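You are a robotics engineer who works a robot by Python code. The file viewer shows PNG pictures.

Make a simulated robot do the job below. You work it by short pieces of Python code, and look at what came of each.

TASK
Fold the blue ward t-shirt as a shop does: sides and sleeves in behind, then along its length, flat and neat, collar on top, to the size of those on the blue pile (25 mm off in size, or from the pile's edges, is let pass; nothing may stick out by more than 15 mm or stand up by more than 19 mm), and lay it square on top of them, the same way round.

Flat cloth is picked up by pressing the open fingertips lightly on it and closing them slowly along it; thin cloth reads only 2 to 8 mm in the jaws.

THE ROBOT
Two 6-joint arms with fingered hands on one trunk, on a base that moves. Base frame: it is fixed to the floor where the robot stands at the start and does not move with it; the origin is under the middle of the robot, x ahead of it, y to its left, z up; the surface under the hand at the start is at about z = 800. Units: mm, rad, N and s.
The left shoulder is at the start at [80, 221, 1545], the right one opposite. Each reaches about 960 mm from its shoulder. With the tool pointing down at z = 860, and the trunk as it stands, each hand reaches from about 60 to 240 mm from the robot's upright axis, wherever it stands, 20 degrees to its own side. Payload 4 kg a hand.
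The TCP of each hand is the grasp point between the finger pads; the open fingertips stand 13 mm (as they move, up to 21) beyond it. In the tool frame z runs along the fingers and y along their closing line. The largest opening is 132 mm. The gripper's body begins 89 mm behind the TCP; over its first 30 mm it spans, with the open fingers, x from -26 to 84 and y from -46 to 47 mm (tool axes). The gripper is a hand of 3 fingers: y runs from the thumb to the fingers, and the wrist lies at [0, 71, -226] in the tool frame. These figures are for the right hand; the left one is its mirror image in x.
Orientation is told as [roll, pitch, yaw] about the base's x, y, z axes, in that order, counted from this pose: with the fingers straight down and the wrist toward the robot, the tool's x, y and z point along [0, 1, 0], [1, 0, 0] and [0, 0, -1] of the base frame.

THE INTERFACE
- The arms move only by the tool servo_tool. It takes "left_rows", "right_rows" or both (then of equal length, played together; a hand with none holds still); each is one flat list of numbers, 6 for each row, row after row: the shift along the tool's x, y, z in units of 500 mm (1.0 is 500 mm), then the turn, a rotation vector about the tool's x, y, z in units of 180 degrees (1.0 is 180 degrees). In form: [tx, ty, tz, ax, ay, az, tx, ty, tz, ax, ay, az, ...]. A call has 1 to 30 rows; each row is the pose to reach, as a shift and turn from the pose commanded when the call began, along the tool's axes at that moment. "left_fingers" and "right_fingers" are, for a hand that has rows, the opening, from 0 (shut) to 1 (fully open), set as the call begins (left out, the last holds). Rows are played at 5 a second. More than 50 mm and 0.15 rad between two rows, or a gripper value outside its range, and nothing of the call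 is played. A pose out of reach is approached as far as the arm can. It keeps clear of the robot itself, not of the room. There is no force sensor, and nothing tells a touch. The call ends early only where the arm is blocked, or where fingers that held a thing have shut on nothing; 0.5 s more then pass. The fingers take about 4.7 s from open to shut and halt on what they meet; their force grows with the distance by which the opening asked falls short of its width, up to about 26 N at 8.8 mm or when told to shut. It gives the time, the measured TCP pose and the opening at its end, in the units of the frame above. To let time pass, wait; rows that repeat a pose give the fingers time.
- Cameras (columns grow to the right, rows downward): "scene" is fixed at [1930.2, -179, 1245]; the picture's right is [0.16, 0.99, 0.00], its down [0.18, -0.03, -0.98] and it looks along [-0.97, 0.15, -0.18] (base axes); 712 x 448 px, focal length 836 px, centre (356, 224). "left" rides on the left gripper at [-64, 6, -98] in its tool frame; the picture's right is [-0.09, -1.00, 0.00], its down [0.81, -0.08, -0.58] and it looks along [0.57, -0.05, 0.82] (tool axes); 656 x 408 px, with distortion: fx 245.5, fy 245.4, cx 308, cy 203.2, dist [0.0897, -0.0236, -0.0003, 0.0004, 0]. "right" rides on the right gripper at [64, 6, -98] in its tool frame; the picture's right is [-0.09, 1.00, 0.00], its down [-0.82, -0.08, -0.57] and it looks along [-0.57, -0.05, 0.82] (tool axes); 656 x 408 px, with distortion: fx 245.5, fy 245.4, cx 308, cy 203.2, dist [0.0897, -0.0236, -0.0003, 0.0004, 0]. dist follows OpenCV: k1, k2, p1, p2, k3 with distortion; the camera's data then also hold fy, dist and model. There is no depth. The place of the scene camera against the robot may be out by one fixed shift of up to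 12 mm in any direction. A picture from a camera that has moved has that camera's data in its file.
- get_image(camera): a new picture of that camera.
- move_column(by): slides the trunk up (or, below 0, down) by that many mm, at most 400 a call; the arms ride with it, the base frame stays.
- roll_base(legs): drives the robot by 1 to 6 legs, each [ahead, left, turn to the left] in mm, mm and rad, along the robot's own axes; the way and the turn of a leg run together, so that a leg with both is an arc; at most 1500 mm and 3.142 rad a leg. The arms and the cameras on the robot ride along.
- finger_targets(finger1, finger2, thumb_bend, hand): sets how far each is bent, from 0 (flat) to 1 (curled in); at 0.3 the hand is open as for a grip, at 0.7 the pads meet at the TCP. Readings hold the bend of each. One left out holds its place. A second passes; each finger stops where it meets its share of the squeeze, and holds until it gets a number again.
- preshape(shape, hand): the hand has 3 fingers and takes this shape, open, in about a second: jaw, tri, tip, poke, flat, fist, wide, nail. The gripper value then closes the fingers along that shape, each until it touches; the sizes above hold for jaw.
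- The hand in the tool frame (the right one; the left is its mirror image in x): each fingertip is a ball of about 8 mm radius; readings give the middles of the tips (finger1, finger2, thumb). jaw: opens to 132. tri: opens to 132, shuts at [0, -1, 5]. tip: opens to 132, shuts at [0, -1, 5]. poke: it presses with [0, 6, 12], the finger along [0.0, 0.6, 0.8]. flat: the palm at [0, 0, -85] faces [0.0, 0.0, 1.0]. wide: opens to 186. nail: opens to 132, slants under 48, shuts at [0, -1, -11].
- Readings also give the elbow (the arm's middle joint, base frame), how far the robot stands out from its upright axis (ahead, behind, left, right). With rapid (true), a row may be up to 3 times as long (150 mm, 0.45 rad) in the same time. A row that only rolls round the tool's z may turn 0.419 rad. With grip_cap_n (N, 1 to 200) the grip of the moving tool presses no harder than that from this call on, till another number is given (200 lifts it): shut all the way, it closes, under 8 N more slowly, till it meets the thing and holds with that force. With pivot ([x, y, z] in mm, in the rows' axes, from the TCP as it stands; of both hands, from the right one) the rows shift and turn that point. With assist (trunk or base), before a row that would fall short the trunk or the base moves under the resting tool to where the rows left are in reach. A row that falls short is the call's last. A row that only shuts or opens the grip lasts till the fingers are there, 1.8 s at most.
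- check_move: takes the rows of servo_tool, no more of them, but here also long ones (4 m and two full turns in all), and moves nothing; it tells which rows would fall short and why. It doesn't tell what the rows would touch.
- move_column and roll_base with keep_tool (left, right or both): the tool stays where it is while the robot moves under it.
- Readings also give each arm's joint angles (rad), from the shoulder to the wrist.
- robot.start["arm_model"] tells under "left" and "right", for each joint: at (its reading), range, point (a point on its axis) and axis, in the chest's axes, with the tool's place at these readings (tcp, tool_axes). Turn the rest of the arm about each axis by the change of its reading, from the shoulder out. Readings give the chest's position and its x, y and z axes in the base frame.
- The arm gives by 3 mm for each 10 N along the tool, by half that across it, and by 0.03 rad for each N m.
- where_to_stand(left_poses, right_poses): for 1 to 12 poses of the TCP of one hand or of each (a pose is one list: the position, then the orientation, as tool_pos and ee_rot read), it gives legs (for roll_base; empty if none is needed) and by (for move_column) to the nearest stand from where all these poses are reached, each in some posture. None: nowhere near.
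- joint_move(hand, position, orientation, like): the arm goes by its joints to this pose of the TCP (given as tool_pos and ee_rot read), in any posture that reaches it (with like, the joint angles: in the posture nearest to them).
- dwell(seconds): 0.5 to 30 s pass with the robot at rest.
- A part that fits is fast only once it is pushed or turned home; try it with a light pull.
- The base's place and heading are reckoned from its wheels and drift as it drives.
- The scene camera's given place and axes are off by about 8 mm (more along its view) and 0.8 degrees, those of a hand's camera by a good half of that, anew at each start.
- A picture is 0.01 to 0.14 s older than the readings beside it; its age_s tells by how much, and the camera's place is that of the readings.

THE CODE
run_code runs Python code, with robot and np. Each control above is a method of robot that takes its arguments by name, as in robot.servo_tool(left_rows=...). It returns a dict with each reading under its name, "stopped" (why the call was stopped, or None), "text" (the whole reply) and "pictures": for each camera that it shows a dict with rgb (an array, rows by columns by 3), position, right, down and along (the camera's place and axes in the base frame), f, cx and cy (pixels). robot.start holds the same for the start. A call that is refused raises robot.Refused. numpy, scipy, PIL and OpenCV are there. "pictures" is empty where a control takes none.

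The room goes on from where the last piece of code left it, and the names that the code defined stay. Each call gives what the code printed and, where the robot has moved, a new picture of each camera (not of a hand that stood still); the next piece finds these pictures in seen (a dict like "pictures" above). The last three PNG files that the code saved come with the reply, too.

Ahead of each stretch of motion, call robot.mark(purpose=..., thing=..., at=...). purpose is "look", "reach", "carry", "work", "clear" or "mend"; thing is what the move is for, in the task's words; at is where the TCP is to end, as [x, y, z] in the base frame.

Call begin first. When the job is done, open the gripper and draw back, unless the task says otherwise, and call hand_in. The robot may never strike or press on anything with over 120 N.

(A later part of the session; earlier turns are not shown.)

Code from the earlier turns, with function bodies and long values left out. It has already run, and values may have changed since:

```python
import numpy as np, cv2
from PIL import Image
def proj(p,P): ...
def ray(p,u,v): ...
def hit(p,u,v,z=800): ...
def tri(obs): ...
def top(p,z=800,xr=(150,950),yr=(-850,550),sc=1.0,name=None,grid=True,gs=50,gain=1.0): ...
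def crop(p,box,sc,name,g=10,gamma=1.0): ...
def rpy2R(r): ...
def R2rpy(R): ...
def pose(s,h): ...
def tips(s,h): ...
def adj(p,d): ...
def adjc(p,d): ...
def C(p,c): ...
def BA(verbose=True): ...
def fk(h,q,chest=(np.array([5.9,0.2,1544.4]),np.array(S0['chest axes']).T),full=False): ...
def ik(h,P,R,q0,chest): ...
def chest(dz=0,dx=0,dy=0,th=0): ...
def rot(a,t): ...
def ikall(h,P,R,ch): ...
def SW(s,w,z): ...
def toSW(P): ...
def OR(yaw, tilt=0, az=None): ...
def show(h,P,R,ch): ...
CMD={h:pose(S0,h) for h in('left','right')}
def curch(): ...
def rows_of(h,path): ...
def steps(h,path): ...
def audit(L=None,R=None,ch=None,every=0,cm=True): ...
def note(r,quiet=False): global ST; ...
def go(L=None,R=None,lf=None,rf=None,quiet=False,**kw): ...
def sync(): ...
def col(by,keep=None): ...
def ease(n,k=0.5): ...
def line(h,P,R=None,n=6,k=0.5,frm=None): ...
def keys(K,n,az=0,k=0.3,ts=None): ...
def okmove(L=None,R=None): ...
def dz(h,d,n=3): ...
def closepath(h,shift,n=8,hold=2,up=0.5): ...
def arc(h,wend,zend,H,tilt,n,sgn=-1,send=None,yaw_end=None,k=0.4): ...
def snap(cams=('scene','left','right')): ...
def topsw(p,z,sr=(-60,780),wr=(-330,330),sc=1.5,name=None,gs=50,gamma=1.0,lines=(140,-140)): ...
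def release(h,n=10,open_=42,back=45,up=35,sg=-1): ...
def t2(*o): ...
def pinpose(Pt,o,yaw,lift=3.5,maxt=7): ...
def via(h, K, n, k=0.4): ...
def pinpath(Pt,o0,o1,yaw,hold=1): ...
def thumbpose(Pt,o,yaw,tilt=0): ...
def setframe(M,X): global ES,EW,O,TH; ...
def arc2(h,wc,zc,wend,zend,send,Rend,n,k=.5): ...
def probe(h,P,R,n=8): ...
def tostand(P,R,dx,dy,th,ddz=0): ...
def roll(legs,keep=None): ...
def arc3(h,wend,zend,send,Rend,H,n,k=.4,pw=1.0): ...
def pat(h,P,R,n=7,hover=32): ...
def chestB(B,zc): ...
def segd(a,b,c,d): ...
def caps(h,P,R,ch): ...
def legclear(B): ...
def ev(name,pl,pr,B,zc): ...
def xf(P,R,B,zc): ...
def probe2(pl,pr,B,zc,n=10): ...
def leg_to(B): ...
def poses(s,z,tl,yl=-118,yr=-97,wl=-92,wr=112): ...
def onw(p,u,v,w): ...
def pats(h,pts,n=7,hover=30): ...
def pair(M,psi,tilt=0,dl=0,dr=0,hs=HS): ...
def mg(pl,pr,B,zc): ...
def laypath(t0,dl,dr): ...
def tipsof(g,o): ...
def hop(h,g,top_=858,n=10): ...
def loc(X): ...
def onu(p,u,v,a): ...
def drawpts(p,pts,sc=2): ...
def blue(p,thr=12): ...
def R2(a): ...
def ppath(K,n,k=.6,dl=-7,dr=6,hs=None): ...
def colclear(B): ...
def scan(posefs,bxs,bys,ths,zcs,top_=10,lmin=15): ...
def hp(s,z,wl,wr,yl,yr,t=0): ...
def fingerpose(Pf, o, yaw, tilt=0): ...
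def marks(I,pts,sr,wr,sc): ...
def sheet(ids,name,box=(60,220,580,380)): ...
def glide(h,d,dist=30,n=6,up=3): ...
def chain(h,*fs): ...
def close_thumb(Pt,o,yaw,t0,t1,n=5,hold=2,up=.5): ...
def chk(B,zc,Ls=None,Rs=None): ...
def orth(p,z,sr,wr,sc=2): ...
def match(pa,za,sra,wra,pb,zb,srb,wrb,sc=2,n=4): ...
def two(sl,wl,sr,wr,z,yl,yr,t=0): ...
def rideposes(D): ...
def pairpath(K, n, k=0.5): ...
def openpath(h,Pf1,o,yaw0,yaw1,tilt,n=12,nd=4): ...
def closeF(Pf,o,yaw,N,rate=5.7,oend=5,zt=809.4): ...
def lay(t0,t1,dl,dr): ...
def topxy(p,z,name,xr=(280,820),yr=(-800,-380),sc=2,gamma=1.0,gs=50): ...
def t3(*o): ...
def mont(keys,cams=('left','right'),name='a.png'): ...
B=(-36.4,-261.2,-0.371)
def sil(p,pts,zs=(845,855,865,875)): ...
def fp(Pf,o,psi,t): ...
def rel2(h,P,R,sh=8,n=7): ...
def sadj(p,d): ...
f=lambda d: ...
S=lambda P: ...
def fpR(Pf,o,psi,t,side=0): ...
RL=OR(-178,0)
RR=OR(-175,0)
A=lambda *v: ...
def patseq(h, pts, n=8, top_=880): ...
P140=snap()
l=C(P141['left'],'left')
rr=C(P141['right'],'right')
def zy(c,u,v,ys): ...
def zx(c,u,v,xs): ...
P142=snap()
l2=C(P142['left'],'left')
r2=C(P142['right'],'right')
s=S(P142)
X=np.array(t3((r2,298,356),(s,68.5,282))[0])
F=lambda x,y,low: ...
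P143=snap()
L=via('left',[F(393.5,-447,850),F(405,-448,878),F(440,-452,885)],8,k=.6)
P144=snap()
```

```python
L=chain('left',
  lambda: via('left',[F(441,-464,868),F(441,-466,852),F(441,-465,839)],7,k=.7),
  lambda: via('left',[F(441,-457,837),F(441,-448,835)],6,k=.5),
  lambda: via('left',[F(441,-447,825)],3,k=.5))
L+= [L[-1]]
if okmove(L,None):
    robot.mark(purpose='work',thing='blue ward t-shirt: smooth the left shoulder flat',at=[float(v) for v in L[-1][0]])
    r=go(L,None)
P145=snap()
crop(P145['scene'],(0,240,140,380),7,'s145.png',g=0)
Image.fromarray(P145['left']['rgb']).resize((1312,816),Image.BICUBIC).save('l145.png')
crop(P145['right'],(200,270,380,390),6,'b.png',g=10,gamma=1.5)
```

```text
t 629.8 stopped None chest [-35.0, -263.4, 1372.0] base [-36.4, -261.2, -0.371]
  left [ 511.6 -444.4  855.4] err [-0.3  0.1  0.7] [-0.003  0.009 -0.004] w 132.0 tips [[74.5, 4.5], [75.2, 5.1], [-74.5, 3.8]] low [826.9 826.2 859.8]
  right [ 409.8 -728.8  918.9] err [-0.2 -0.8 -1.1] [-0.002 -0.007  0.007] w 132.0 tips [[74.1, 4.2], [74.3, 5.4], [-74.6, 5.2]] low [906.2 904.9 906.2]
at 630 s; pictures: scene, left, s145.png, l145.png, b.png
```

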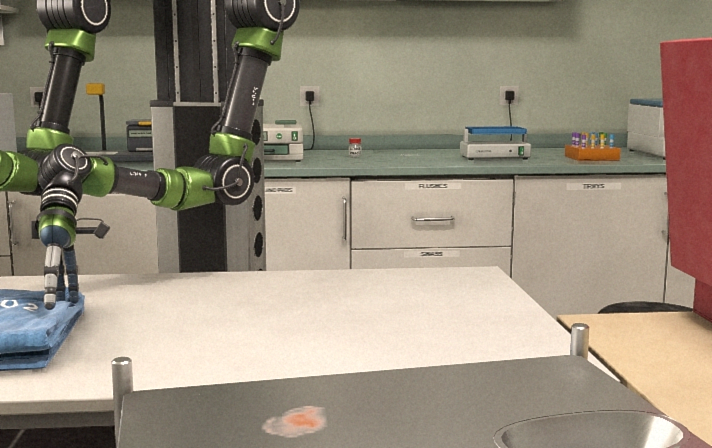

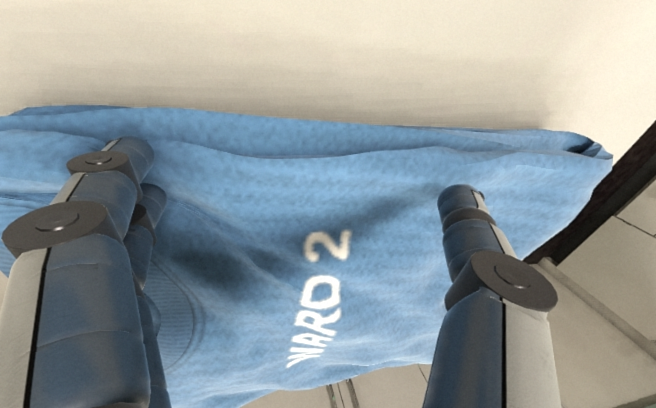

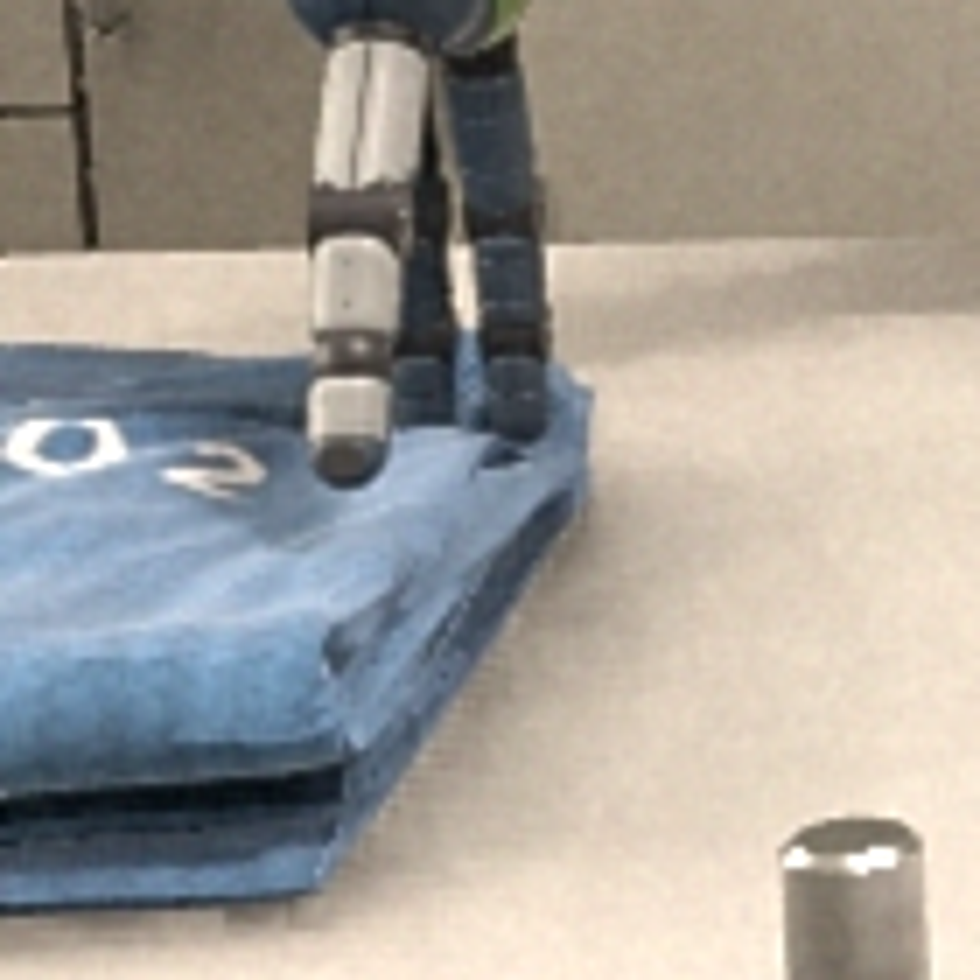

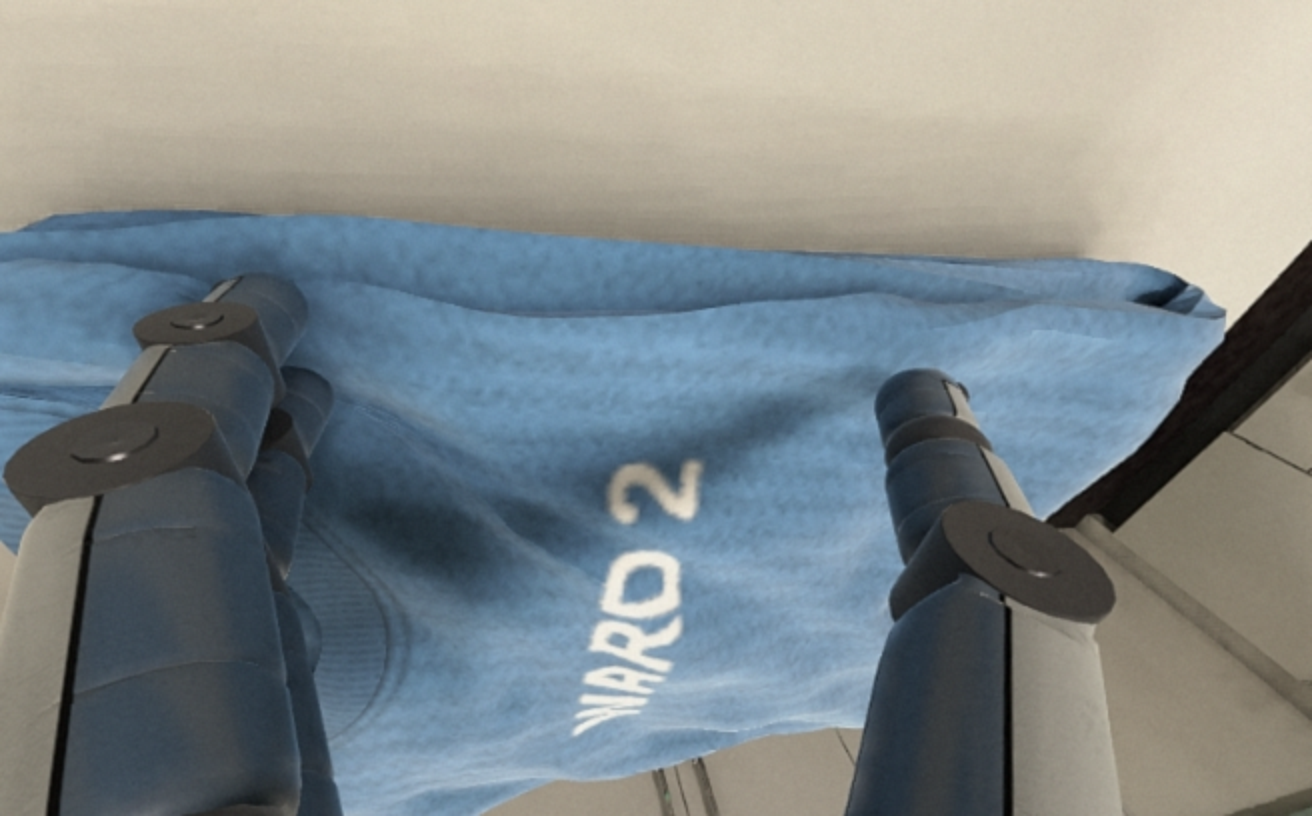

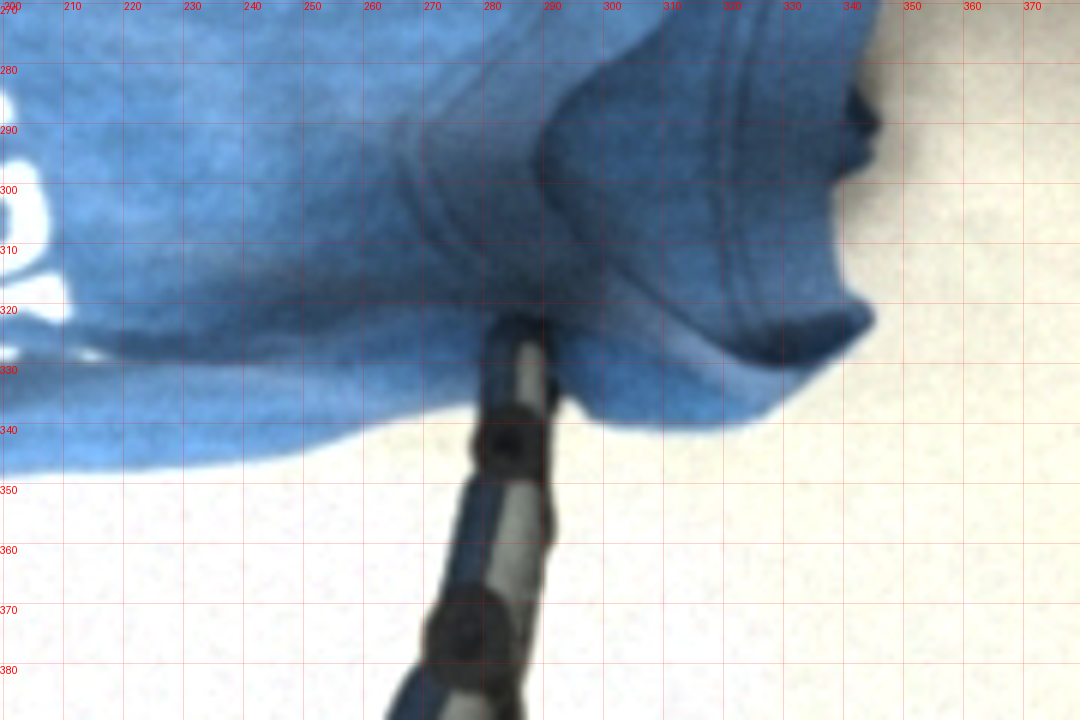

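```python
L=via('left',[F(441,-447,852),F(435,-440,882),(A(445,-410,925),RL)],9,k=.6)
if okmove(L,None):
    robot.mark(purpose='clear',thing='blue ward t-shirt on the pile',at=[445,-410,925])
    r=go(L,None)
P146=snap()
crop(P146['scene'],(0,240,140,380),7,'s146.png',g=10)
Image.fromarray(P146['left']['rgb']).resize((1312,816),Image.BICUBIC).save('l146.png')
crop(P146['right'],(150,130,390,370),4,'b.png',g=10,gamma=1.5)
```

```text
t 632.2 stopped None chest [-34.8, -263.1, 1371.9] base [-36.4, -261.2, -0.371]
  left [ 445.1 -409.2  923.8] err [ 0.1  0.8 -1.2] [-0.002  0.002 -0.007] w 132.0 tips [[75.3, 5.3], [73.6, 5.8], [-74.5, 3.8]] low [910.6 910.2 911.9]
  right [ 409.9 -728.6  918.9] err [-0.1 -0.6 -1.1] [-0.004 -0.005  0.007] w 132.0 tips [[74.1, 4.2], [74.3, 5.4], [-74.6, 5.2]] low [906.4 905.1 906.1]
at 632 s; pictures: scene, left, s146.png, l146.png, b.png
```

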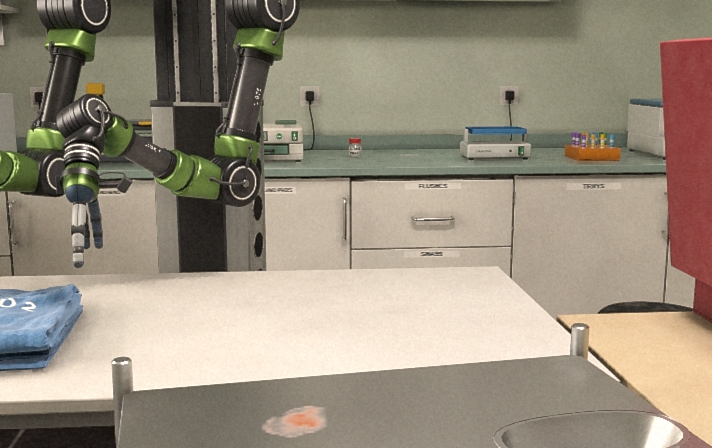

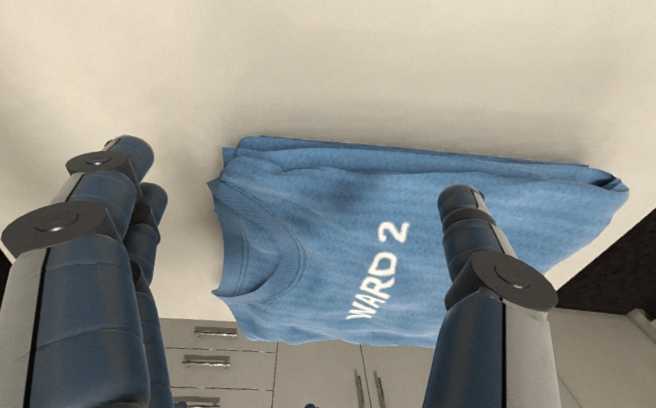

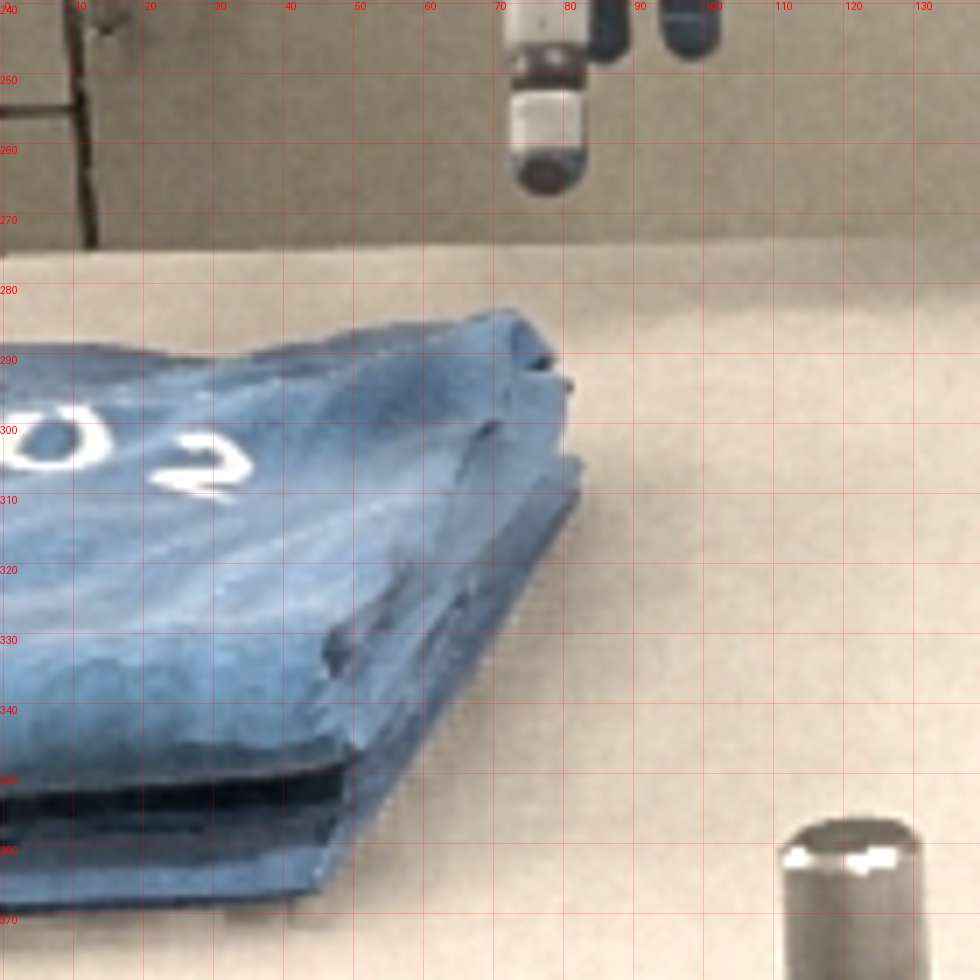

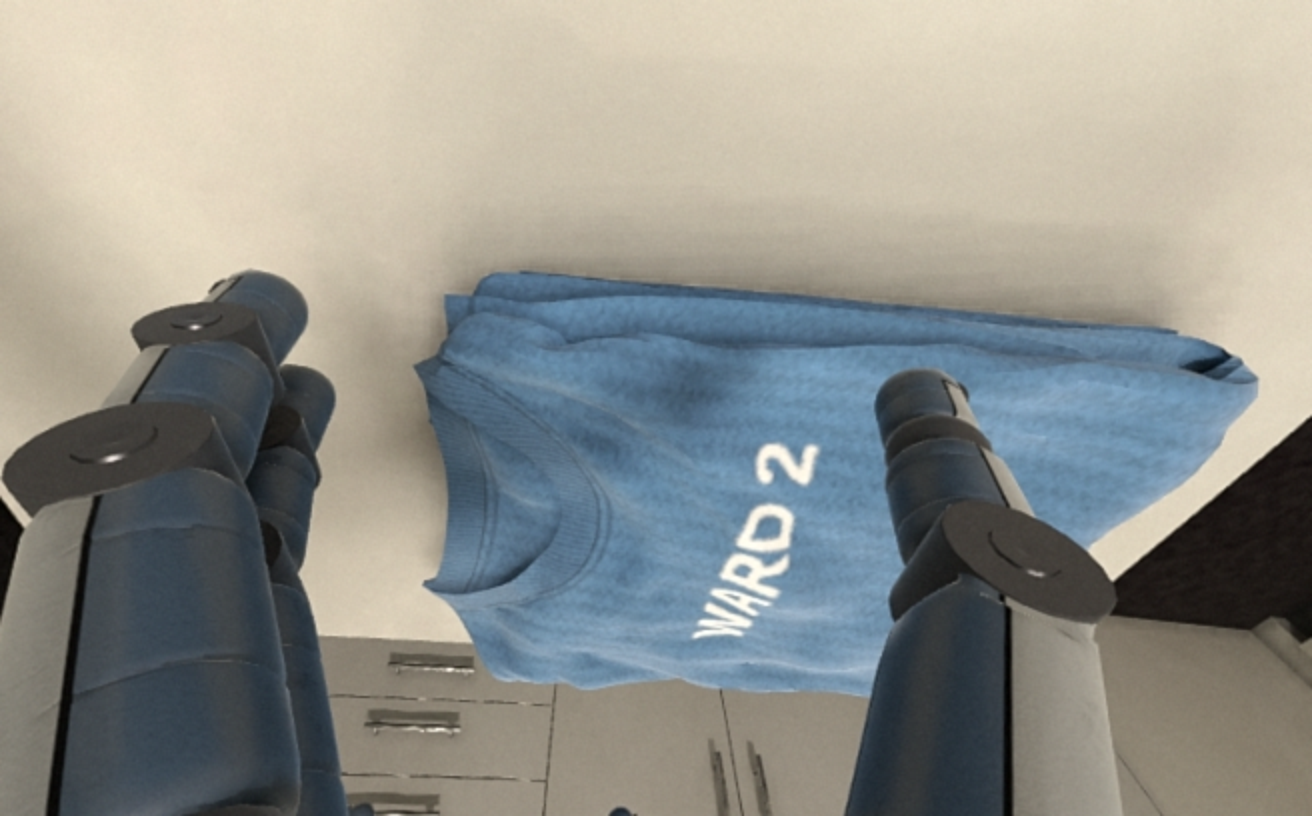

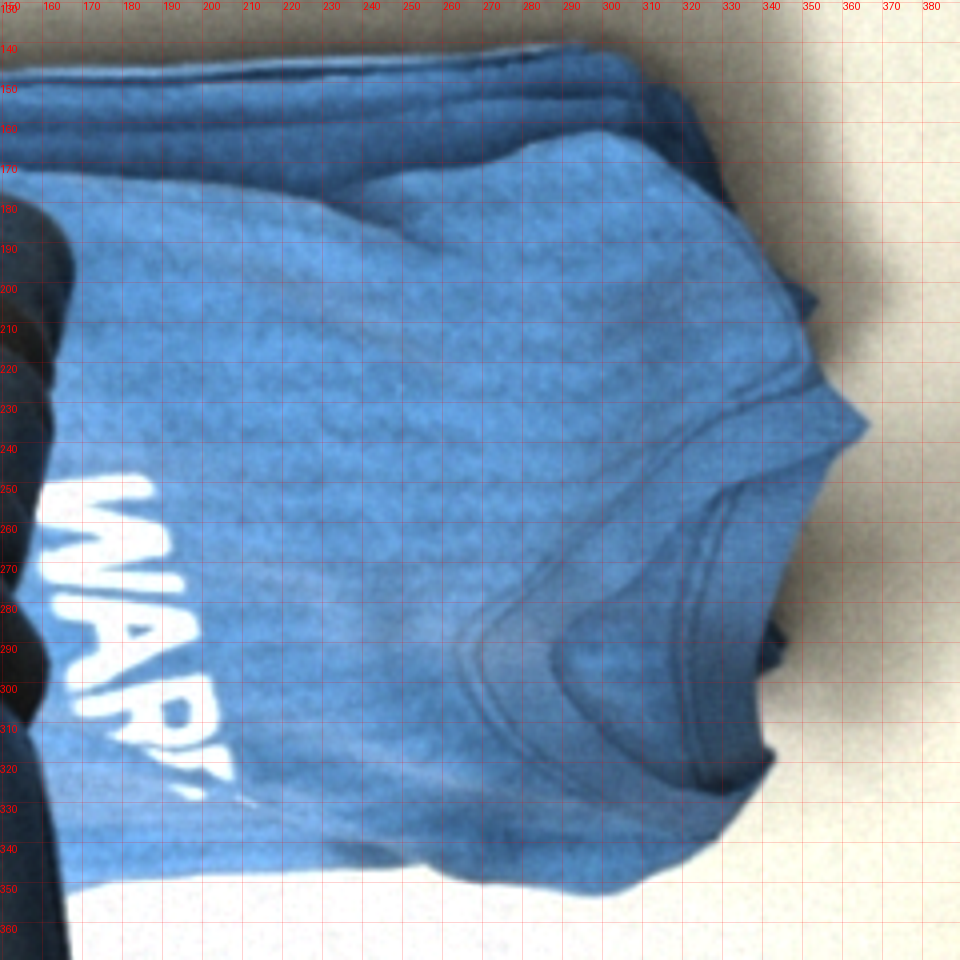

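```python
import cv2
from scipy import ndimage as ndi
xs=np.arange(720,350,-1.5);ys=np.arange(-410,-725,-1.5)
XX,YY=np.meshgrid(xs,ys,indexing='ij')
def projN(p,X):
    d=X-p['position'];z=d@p['along'];x=d@p['right']/z;y=d@p['down']/z
    r2_=x*x+y*y;k=1+0.0897*r2_-0.0236*r2_**2
    xd=x*k+2*(-0.0003)*x*y+0.0004*(r2_+2*x*x);yd=y*k+(-0.0003)*(r2_+2*y*y)+2*0.0004*x*y
    return p['f']*xd+p['cx'],p.get('fy',p['f'])*yd+p['cy']
print(projN(l,np.array([520.,-550,860])),proj(l,np.array([520.,-550,860])))
def prep(p):
    g=np.log(p['rgb'].astype(np.float32).mean(2)+5)
    return cv2.GaussianBlur(g,(0,0),0.7)-cv2.GaussianBlur(g,(0,0),3)
def sweep(a,b,zs,sig=7):
    ga,gb=prep(a),prep(b);out=[]
    for z in zs:
        X=np.stack([XX,YY,np.full_like(XX,z)],-1)
        ims=[]
        for p,g in((a,ga),(b,gb)):
            u,v=projN(p,X);ims.append(np.clip(cv2.remap(g,u.astype(np.float32),v.astype(np.float32),cv2.INTER_LINEAR),-.03,.03))
        G=lambda m:cv2.GaussianBlur(m,(0,0),sig)
        out.append(G(ims[0]*ims[1])/np.sqrt(G(ims[0]**2)*G(ims[1]**2)+1e-12))
    return np.array(out)
zs=np.arange(825,885,1.)
l6=C(P146['left'],'left');l4=C(P144['left'],'left');l0=C(P140['left'],'left')
VL=sweep(l,l2,zs);VR=sweep(rr,r2,zs);VL2=sweep(l4,l6,zs)
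def show(V):
    Z=zs[V.argmax(0)];q=V.max(0)
    c=cv2.applyColorMap(np.clip((Z-835)/35*255,0,255).astype(np.uint8),cv2.COLORMAP_JET)[:,:,::-1].copy();c[q<0.35]=0
    return cv2.resize(c,None,fx=2,fy=2,interpolation=cv2.INTER_NEAREST)
Image.fromarray(np.hstack([show(VL),show(VR),show(VL2)])).save('hm.png')
for nm,V in(('L',VL),('R',VR),('L2',VL2)):
    Z=zs[V.argmax(0)];q=V.max(0);print(nm,'y:',ys[10::16].astype(int))
    for i in range(12,len(xs),16): print(int(xs[i]),' '.join('%3d'%Z[i,j] if q[i,j]>.35 else '  .' for j in range(10,len(ys),16)))
```

```text
(np.float64(276.53644002168136), np.float64(297.6615697787719)) [276.536 297.662]
L y: [-425 -449 -473 -497 -521 -545 -569 -593 -617 -641 -665 -689 -713]
702   .   .   .   . 851 847 848   .   .   .   .   .   .
678   .   .   . 857 855   .   .   .   .   .   .   .   .
654 827 851 851 855   .   .   .   .   .   .   .   . 865
630 839 850 849   .   .   .   .   .   .   .   .   . 877
606 845 852 850   .   .   .   .   .   .   .   . 839 830
582 842 851 854   .   .   .   .   . 862 857 852 844 849
558 851   .   .   . 857   . 866 862 860 857 852 845 844
534   .   .   . 855 858 863 863 861 860 859 855 843 830
510 844 827 847 859 861 861 859 857 858 860 855 850 844
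486 847 849 861 858 857 857 855 857 855 857 856 853 845
462 847 833 861 855 854 846 853 859 858 856 856 856 852
438 826 851 858 854   . 846 850 855 856 855 854 852 845
414 826   . 858   . 844 839 848 850 851 850 853 851 883
390   .   .   .   .   . 839 839 839 839 837 839 838 883
366   .   .   . 846 868 868   .   .   . 835 834 831 838
R y: [-425 -449 -473 -497 -521 -545 -569 -593 -617 -641 -665 -689 -713]
702   .   .   .   . 845 848 852   .   .   .   .   .   .
678   .   .   .   .   .   .   . 858 856   .   .   .   .
654   .   .   .   .   .   .   .   . 857 854 852   .   .
630   .   .   .   .   .   .   .   .   . 855 852 845 825
606 825   .   .   .   .   .   .   .   .   . 852 853 825
582 852 853 848   .   .   .   .   .   .   . 854 856   .
558 853 854 855 855 861   .   .   .   .   .   . 838 850
534 851 856 863 870 862 867 868 863 863   .   . 836 825
510 850 857 876 884 866 867 863 861 862 863 859 835 825
486 856 861 872 859 862 861 860 861 861 861 860 835 825
462 859 864 871 858 859 850 858 859 863 860 859 861 825
438 862 864 866 859 849 849   . 859 861 860 857 851   .
414 865 864 859 854 848 849   . 858 857   .   .   .   .
390 860 859 852 851 842   . 843   .   .   .   .   .   .
366 851 853 847 838 840 834   .   .   .   .   .   .   .
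L2 y: [-425 -449 -473 -497 -521 -545 -569 -593 -617 -641 -665 -689 -713]
702 852 851 850   .   .   .   .   . 856   .   .   .   .
678   . 851 849   .   .   .   .   .   .   .   . 833   .
654   . 846 844   .   .   .   .   .   .   .   . 825 834
630 837 846   .   .   .   .   .   . 837 829 841 833 825
606 835   .   .   .   .   . 833 846 843 854 845 833 825
582 830   .   .   .   . 839   . 851 870 859 848 838 826
558 830   .   . 842 847 844 850   .   .   . 851 838 827
534 830 825 825 850 852   .   .   .   .   . 849 837 825
510   . 825 825 825 826   .   . 881   . 825   .   . 846
486   .   .   .   .   .   .   .   . 866 849 839 827 844
462   .   .   .   .   . 849   .   .   .   .   . 851 841
438 825   .   .   .   .   .   .   .   .   .   .   . 839
414   .   .   .   .   .   .   . 835 831   .   .   .   .
390   .   .   .   .   .   .   .   .   .   .   .   .   .
366   .   .   .   .   .   .   .   .   .   .   .   .   .
at 632 s; pictures: hm.png
```

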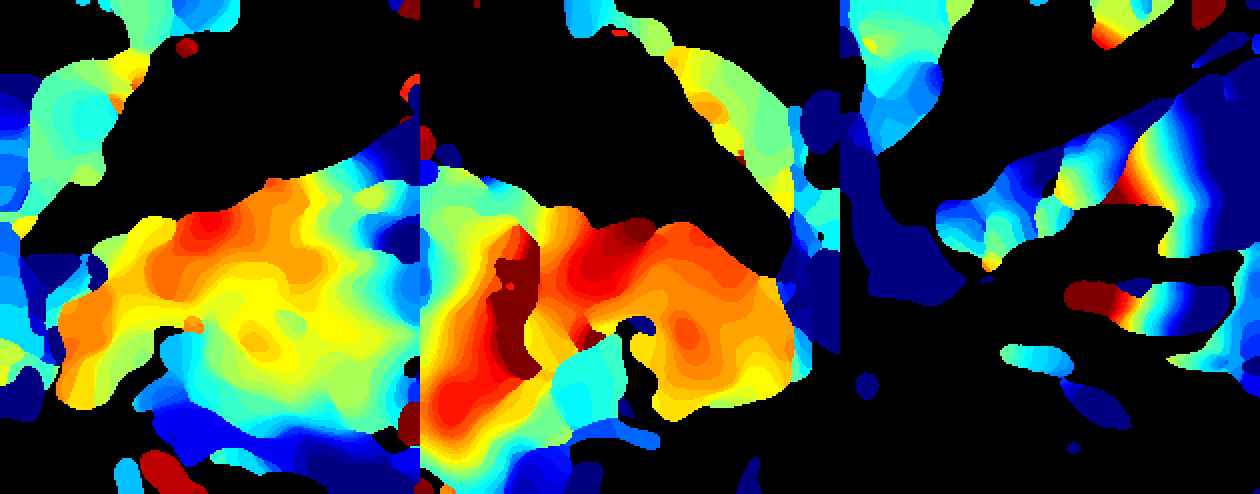

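```python
pts=[(A(508,-632,848),RR),(A(592,-575,850),RR),(A(553,-535,850),RR)]
first=via('right',[(A(470,-670,905),RR),(A(506,-634,885),RR),(A(508,-632,862),RR),pts[0]],11,k=.6)
sav=CMD['right'];CMD['right']=first[-1]
Rr=first+[first[-1]]+patseq('right',[(p,R_,(0,0)) for p,R_ in pts[1:]],n=8,top_=893)
CMD['right']=sav
L=line('left',A(500,-340,945),RL,n=11);L+=[L[-1]]*(len(Rr)-len(L))
print(len(Rr),[round(mg(a,b,B,1373)[2]) for a,b in zip(L,Rr)])
if okmove(L,Rr):
    robot.mark(purpose='work',thing='blue ward t-shirt: pat the chest flat',at=[553,-535,850])
    r=go(L,Rr,rf=72)
P147=snap()
crop(P147['scene'],(0,240,140,380),7,'s147.png',g=10)
Image.fromarray(P147['left']['rgb']).resize((1312,816),Image.BICUBIC).save('l147.png')
```

```text
30 [185, 181, 176, 170, 165, 158, 152, 152, 160, 169, 176, 176, 172, 166, 157, 142, 131, 129, 129, 129, 129, 129, 129, 123, 101, 83, 83, 87, 87, 87]
t 638.6 stopped None chest [-34.1, -262.3, 1371.9] base [-36.4, -261.2, -0.371]
  left [ 500.6 -338.9  943.5] err [ 0.6  1.1 -1.5] [-0.002  0.002 -0.007] w 132.0 tips [[75.3, 5.3], [73.6, 5.8], [-74.5, 3.8]] low [930.3 929.9 931.6]
  right [ 553.3 -534.9  850.1] err [0.3 0.1 0.1] [-0.005 -0.005  0.007] w 71.8 tips [[44.6, 5.2], [43.8, 5.0], [-45.2, 3.6]] low [836.7 836.8 838.7]
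at 639 s; pictures: scene, right, left, s147.png, l147.png
```

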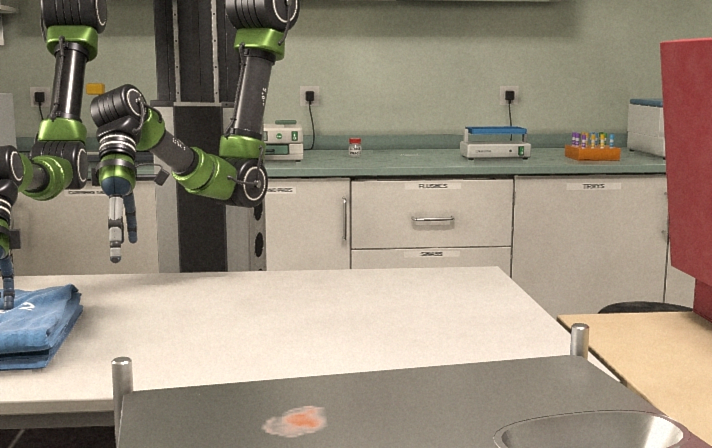

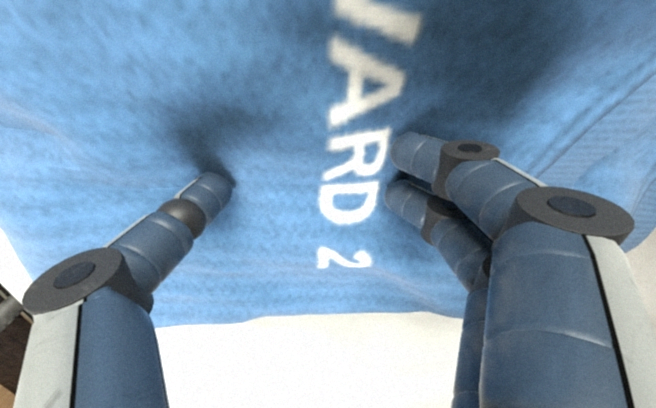

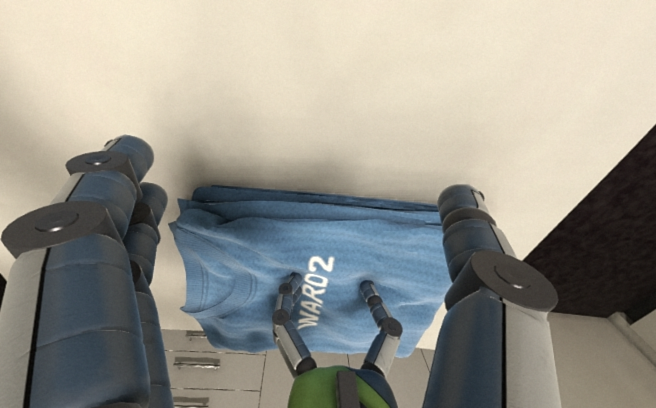

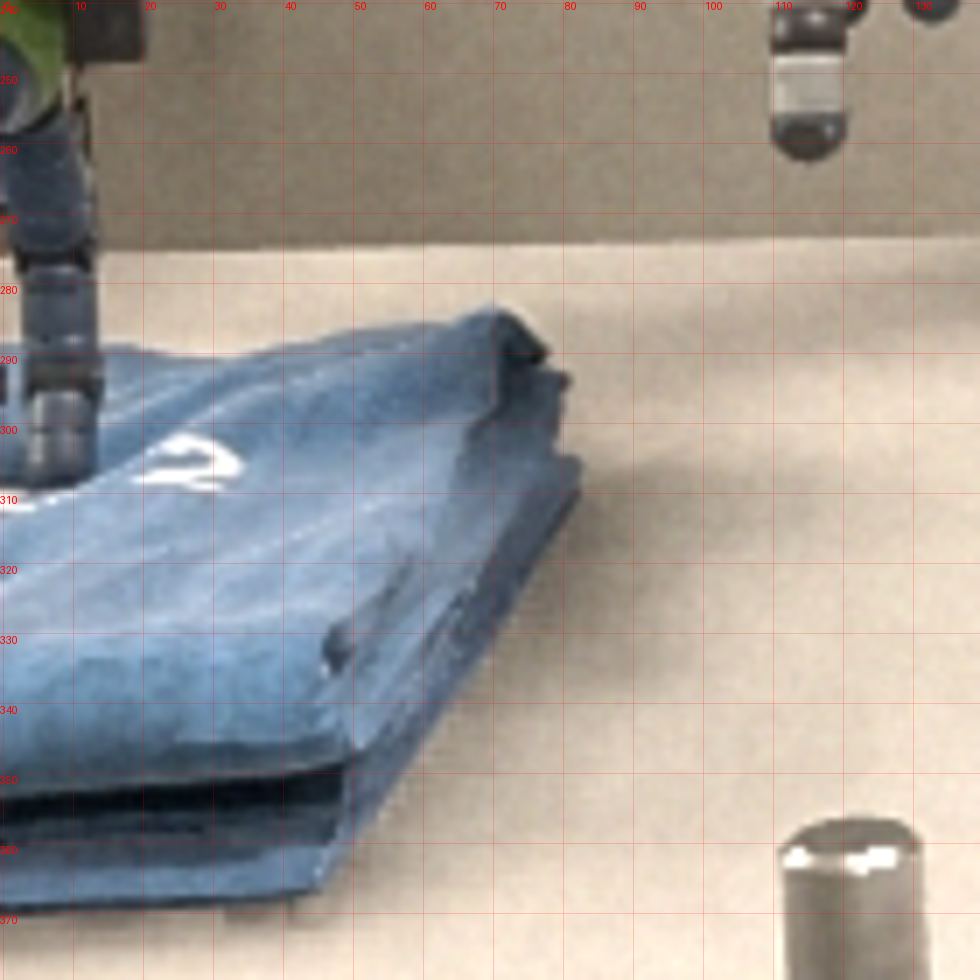

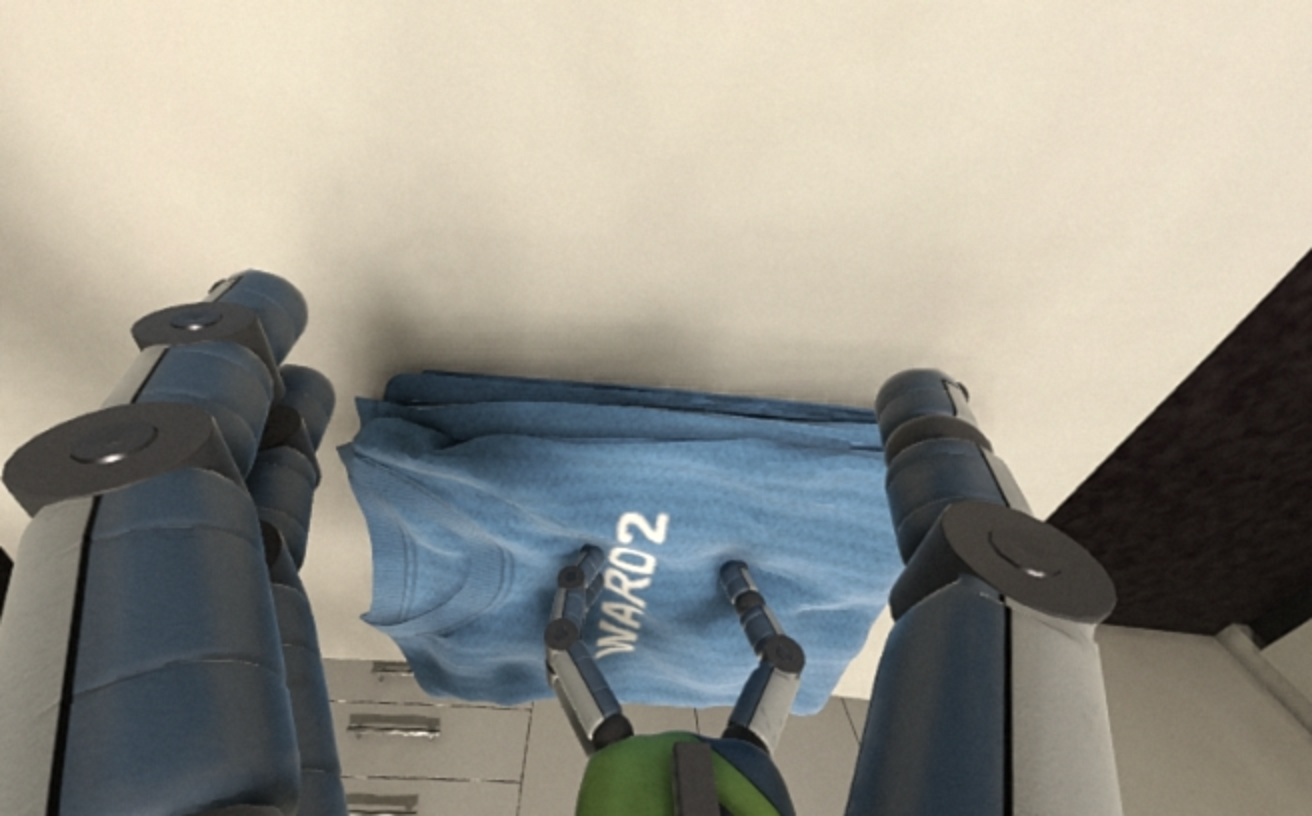

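```python
Rr=via('right',[(A(553,-537,890),RR),(A(548,-620,935),RR),(A(535,-785,955),RR)],14,k=.6)
if okmove(None,Rr):
    robot.mark(purpose='clear',thing='blue ward t-shirt on the pile',at=[535,-785,955])
    r=go(None,Rr,rf=132)
P148=snap()
crop(P148['scene'],(0,240,140,380),7,'s148.png',g=10)
crop(P148['left'],(160,170,460,370),4,'l148.png',g=10,gamma=0.85)
crop(P148['right'],(160,160,470,370),4,'r148.png',g=10,gamma=1.6)
```

```text
t 641.9 stopped None chest [-33.9, -263.5, 1371.9] base [-36.4, -261.2, -0.371]
  left [ 500.4 -339.6  943.5] err [ 0.4  0.4 -1.5] [-0.002  0.002 -0.007] w 132.0 tips [[75.3, 5.3], [73.6, 5.8], [-74.5, 3.8]] low [930.3 929.9 931.6]
  right [ 534.8 -785.4  954.3] err [-0.2 -0.4 -0.7] [-0.002 -0.005  0.007] w 132.0 tips [[74.0, 4.0], [73.6, 4.7], [-75.4, 4.6]] low [942.  941.2 942.1]
at 642 s; pictures: scene, right, s148.png, l148.png, r148.png
```

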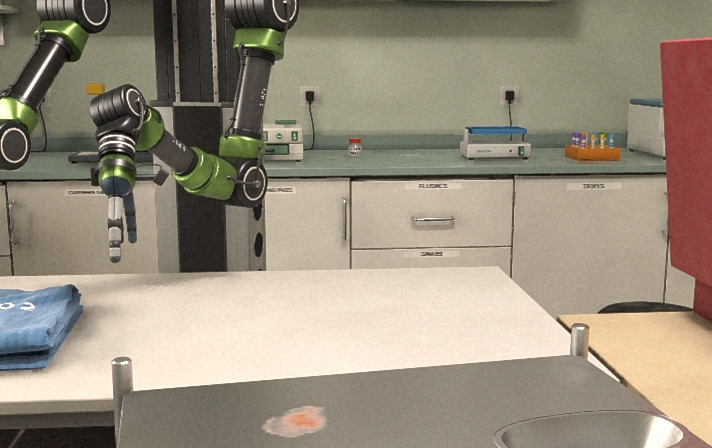

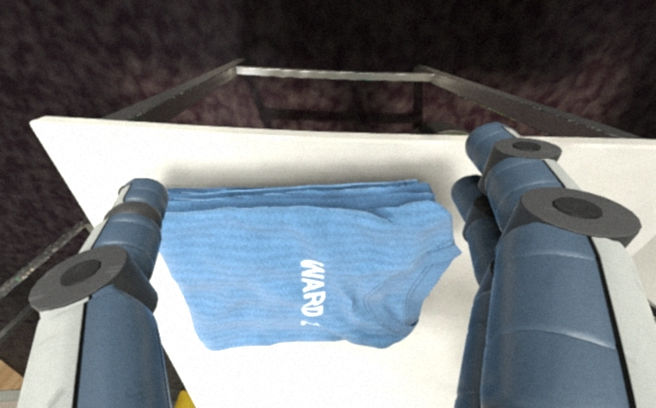

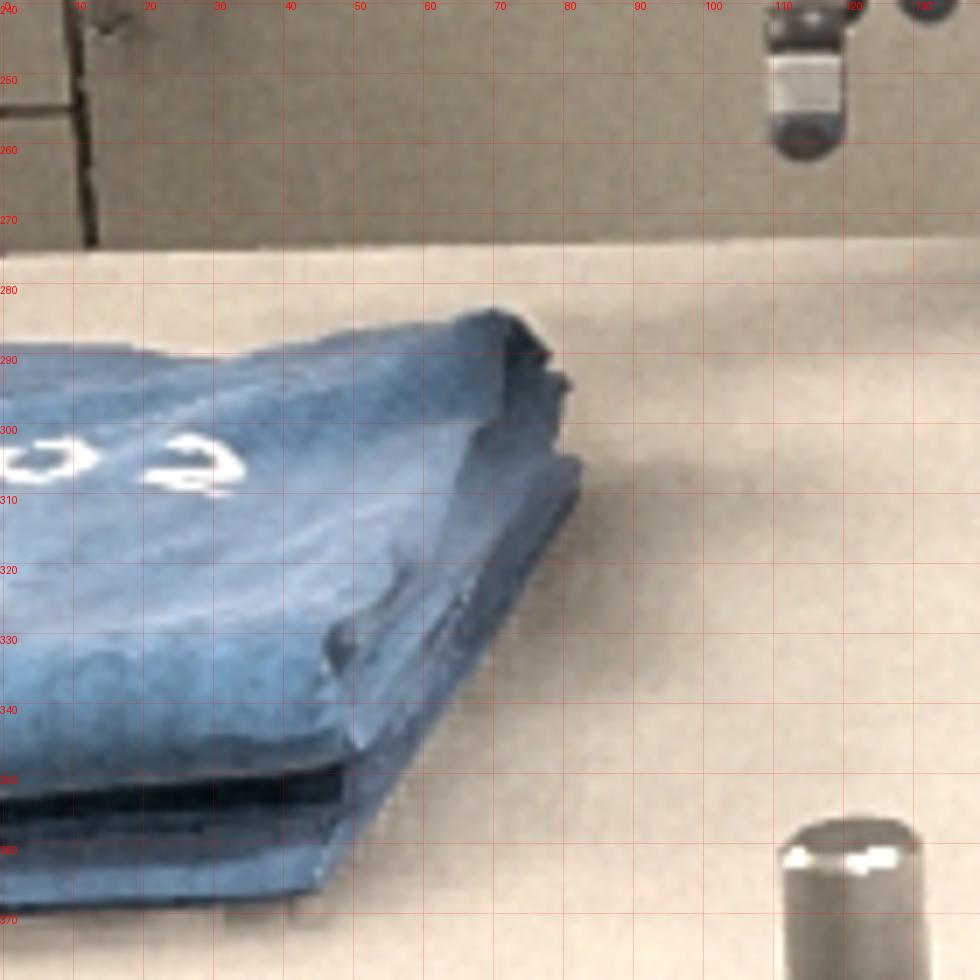

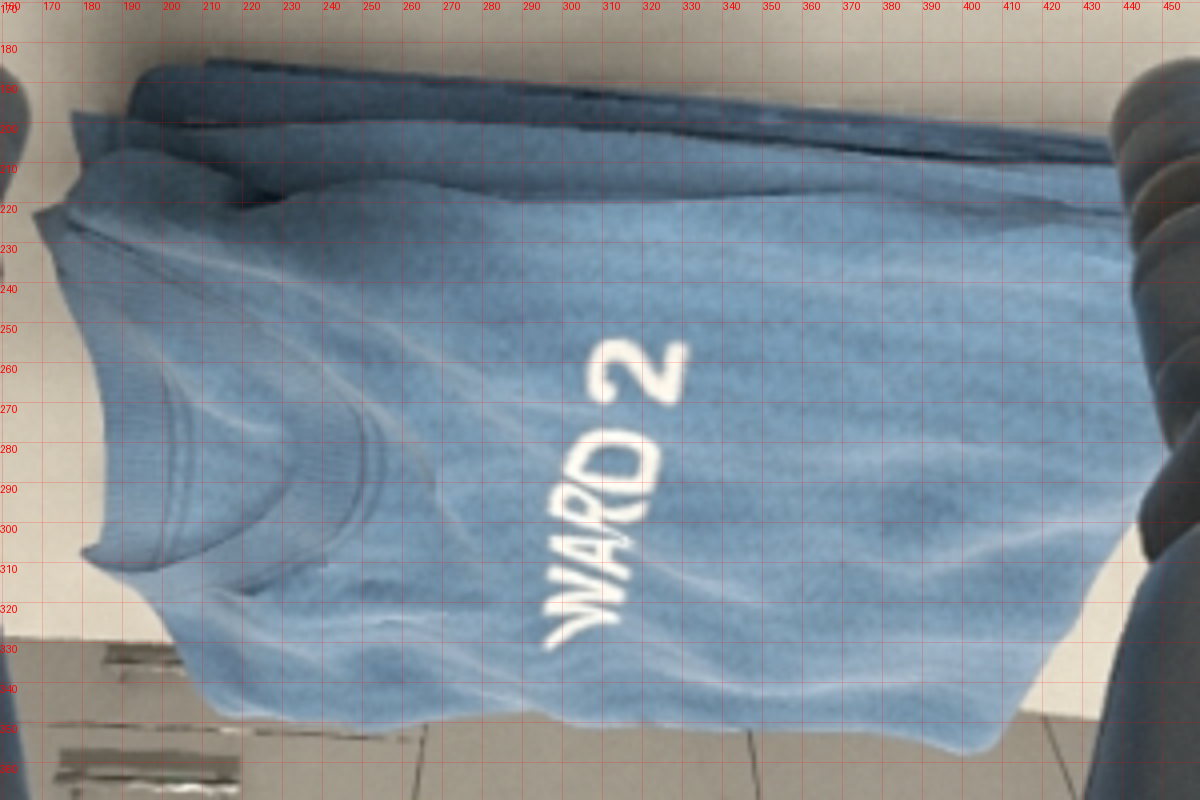

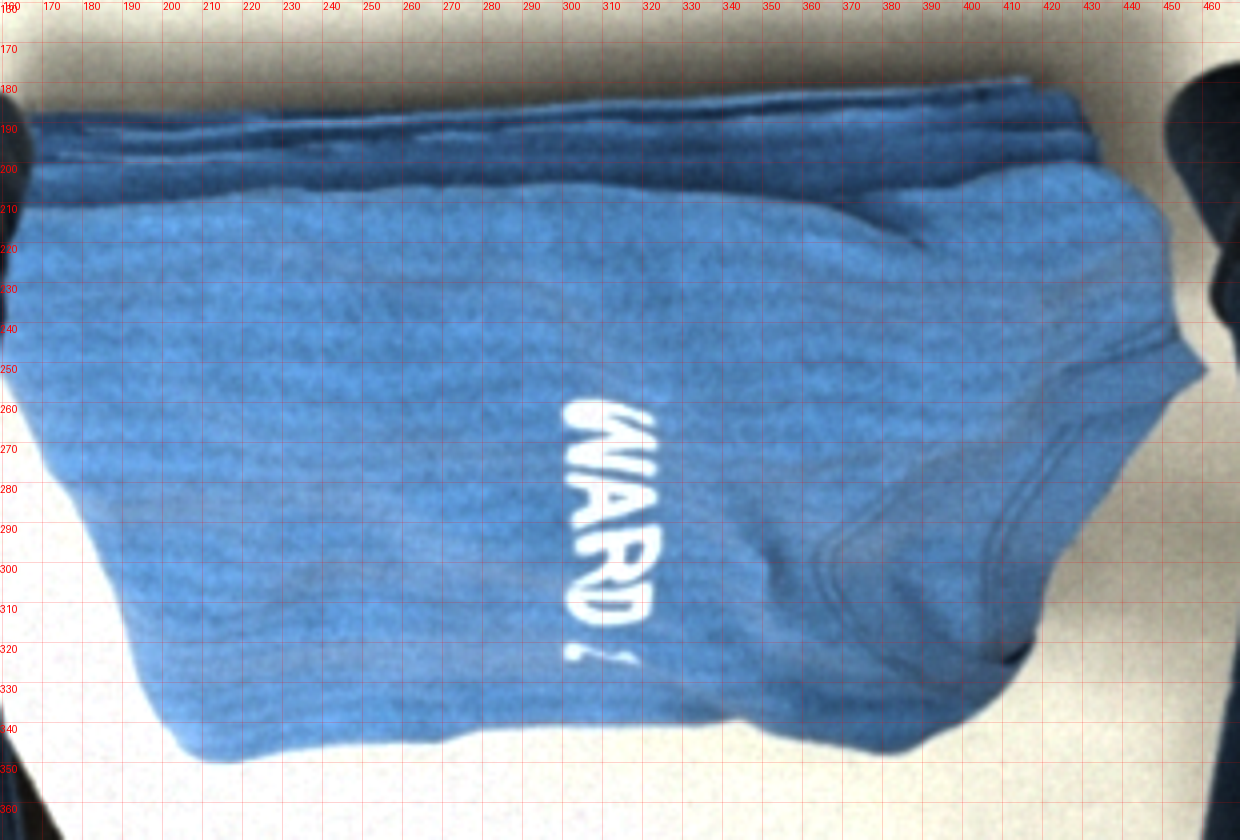

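```python
l8=C(P148['left'],'left');r8=C(P148['right'],'right');s=S(P148)
print('W top', t3((l8,297,330.5),(r8,321.5,262.5)))
print('W foot', t3((l8,312.5,323),(r8,302,262.5)))
print('R hole', t3((l8,302.5,297),(r8,318,297)))
print('D hole', t3((l8,313,284),(r8,311,310)), t3((l8,313,284),(s,4.5,305)))
print('2 foot', t3((l8,328,268.5),(r8,302.5,322)))
print('shoulder peak', t3((s,70,283.7),(r8,382,348)))
print('L fold top', t3((s,45,328),(r8,215,350)))
print('collar tips', t3((l8,167.5,223.5),(r8,418,318)), t3((l8,179.5,307.5),(r8,461.5,252)))
for u,v in [(215,350),(250,346),(290,341),(345,340),(382,348)]:
    print('R sil',u,v,zy(r8,u,v,[-425,-440,-455]))
for u,v in [(215,348),(250,353),(290,347),(320,351),(380,353),(402,358)]:
    print('L sil',u,v,zy(l8,u,v,[-665,-680,-695]))
I1=topxy(l8,850,None,xr=(330,760),yr=(-760,-390),sc=2,gamma=0.9)
I2=topxy(r8,850,None,xr=(330,760),yr=(-760,-390),sc=2,gamma=1.8)
W=Image.new('RGB',(I1.width*2,I1.height));W.paste(I1,(0,0));W.paste(I2,(I1.width,0));W.save('c.png')
```

```text
W top ([519.7, -624.6, 856.2], [[-1.3, -0.0], [-1.6, 0.1]])
W foot ([541.7, -616.0, 848.9], [[-0.6, -0.1], [-0.7, 0.1]])
R hole ([520.8, -553.0, 852.4], [[-0.5, -0.0], [-0.5, 0.0]])
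D hole ([530.2, -524.6, 853.4], [[-0.8, -0.1], [-0.6, 0.1]]) ([531.1, -525.1, 854.4], [[-0.1, 1.0], [0.4, 0.5]])
2 foot ([542.9, -494.6, 853.6], [[-1.3, -0.2], [-1.0, 0.2]])
shoulder peak ([420.5, -443.5, 861.0], [[0.2, -0.6], [-0.3, -0.8]])
L fold top ([679.8, -426.8, 859.0], [[-0.2, 0.2], [0.1, 0.2]])
collar tips ([361.9, -470.7, 828.7], [[-1.5, 0.4], [-0.9, -0.5]]) ([351.3, -624.0, 833.8], [[-2.1, 1.1], [-2.5, -1.0]])
R sil 215 350 [[681.0, -425.0, 858.0], [675.0, -440.0, 865.0], [670.0, -455.0, 872.0]]
R sil 250 346 [[627.0, -425.0, 853.0], [623.0, -440.0, 860.0], [620.0, -455.0, 867.0]]
R sil 290 341 [[563.0, -425.0, 845.0], [562.0, -440.0, 853.0], [561.0, -455.0, 860.0]]
R sil 345 340 [[473.0, -425.0, 843.0], [475.0, -440.0, 850.0], [477.0, -455.0, 858.0]]
R sil 382 348 [[415.0, -425.0, 854.0], [419.0, -440.0, 861.0], [423.0, -455.0, 868.0]]
L sil 215 348 [[409.0, -665.0, 865.0], [406.0, -680.0, 858.0], [402.0, -695.0, 851.0]]
L sil 250 353 [[459.0, -665.0, 869.0], [458.0, -680.0, 863.0], [456.0, -695.0, 856.0]]
L sil 290 347 [[515.0, -665.0, 859.0], [516.0, -680.0, 852.0], [517.0, -695.0, 845.0]]
L sil 320 351 [[560.0, -665.0, 862.0], [562.0, -680.0, 855.0], [565.0, -695.0, 848.0]]
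L sil 380 353 [[651.0, -665.0, 858.0], [657.0, -680.0, 851.0], [663.0, -695.0, 844.0]]
L sil 402 358 [[684.0, -665.0, 863.0], [691.0, -680.0, 856.0], [698.0, -695.0, 849.0]]
at 642 s; pictures: c.png
```

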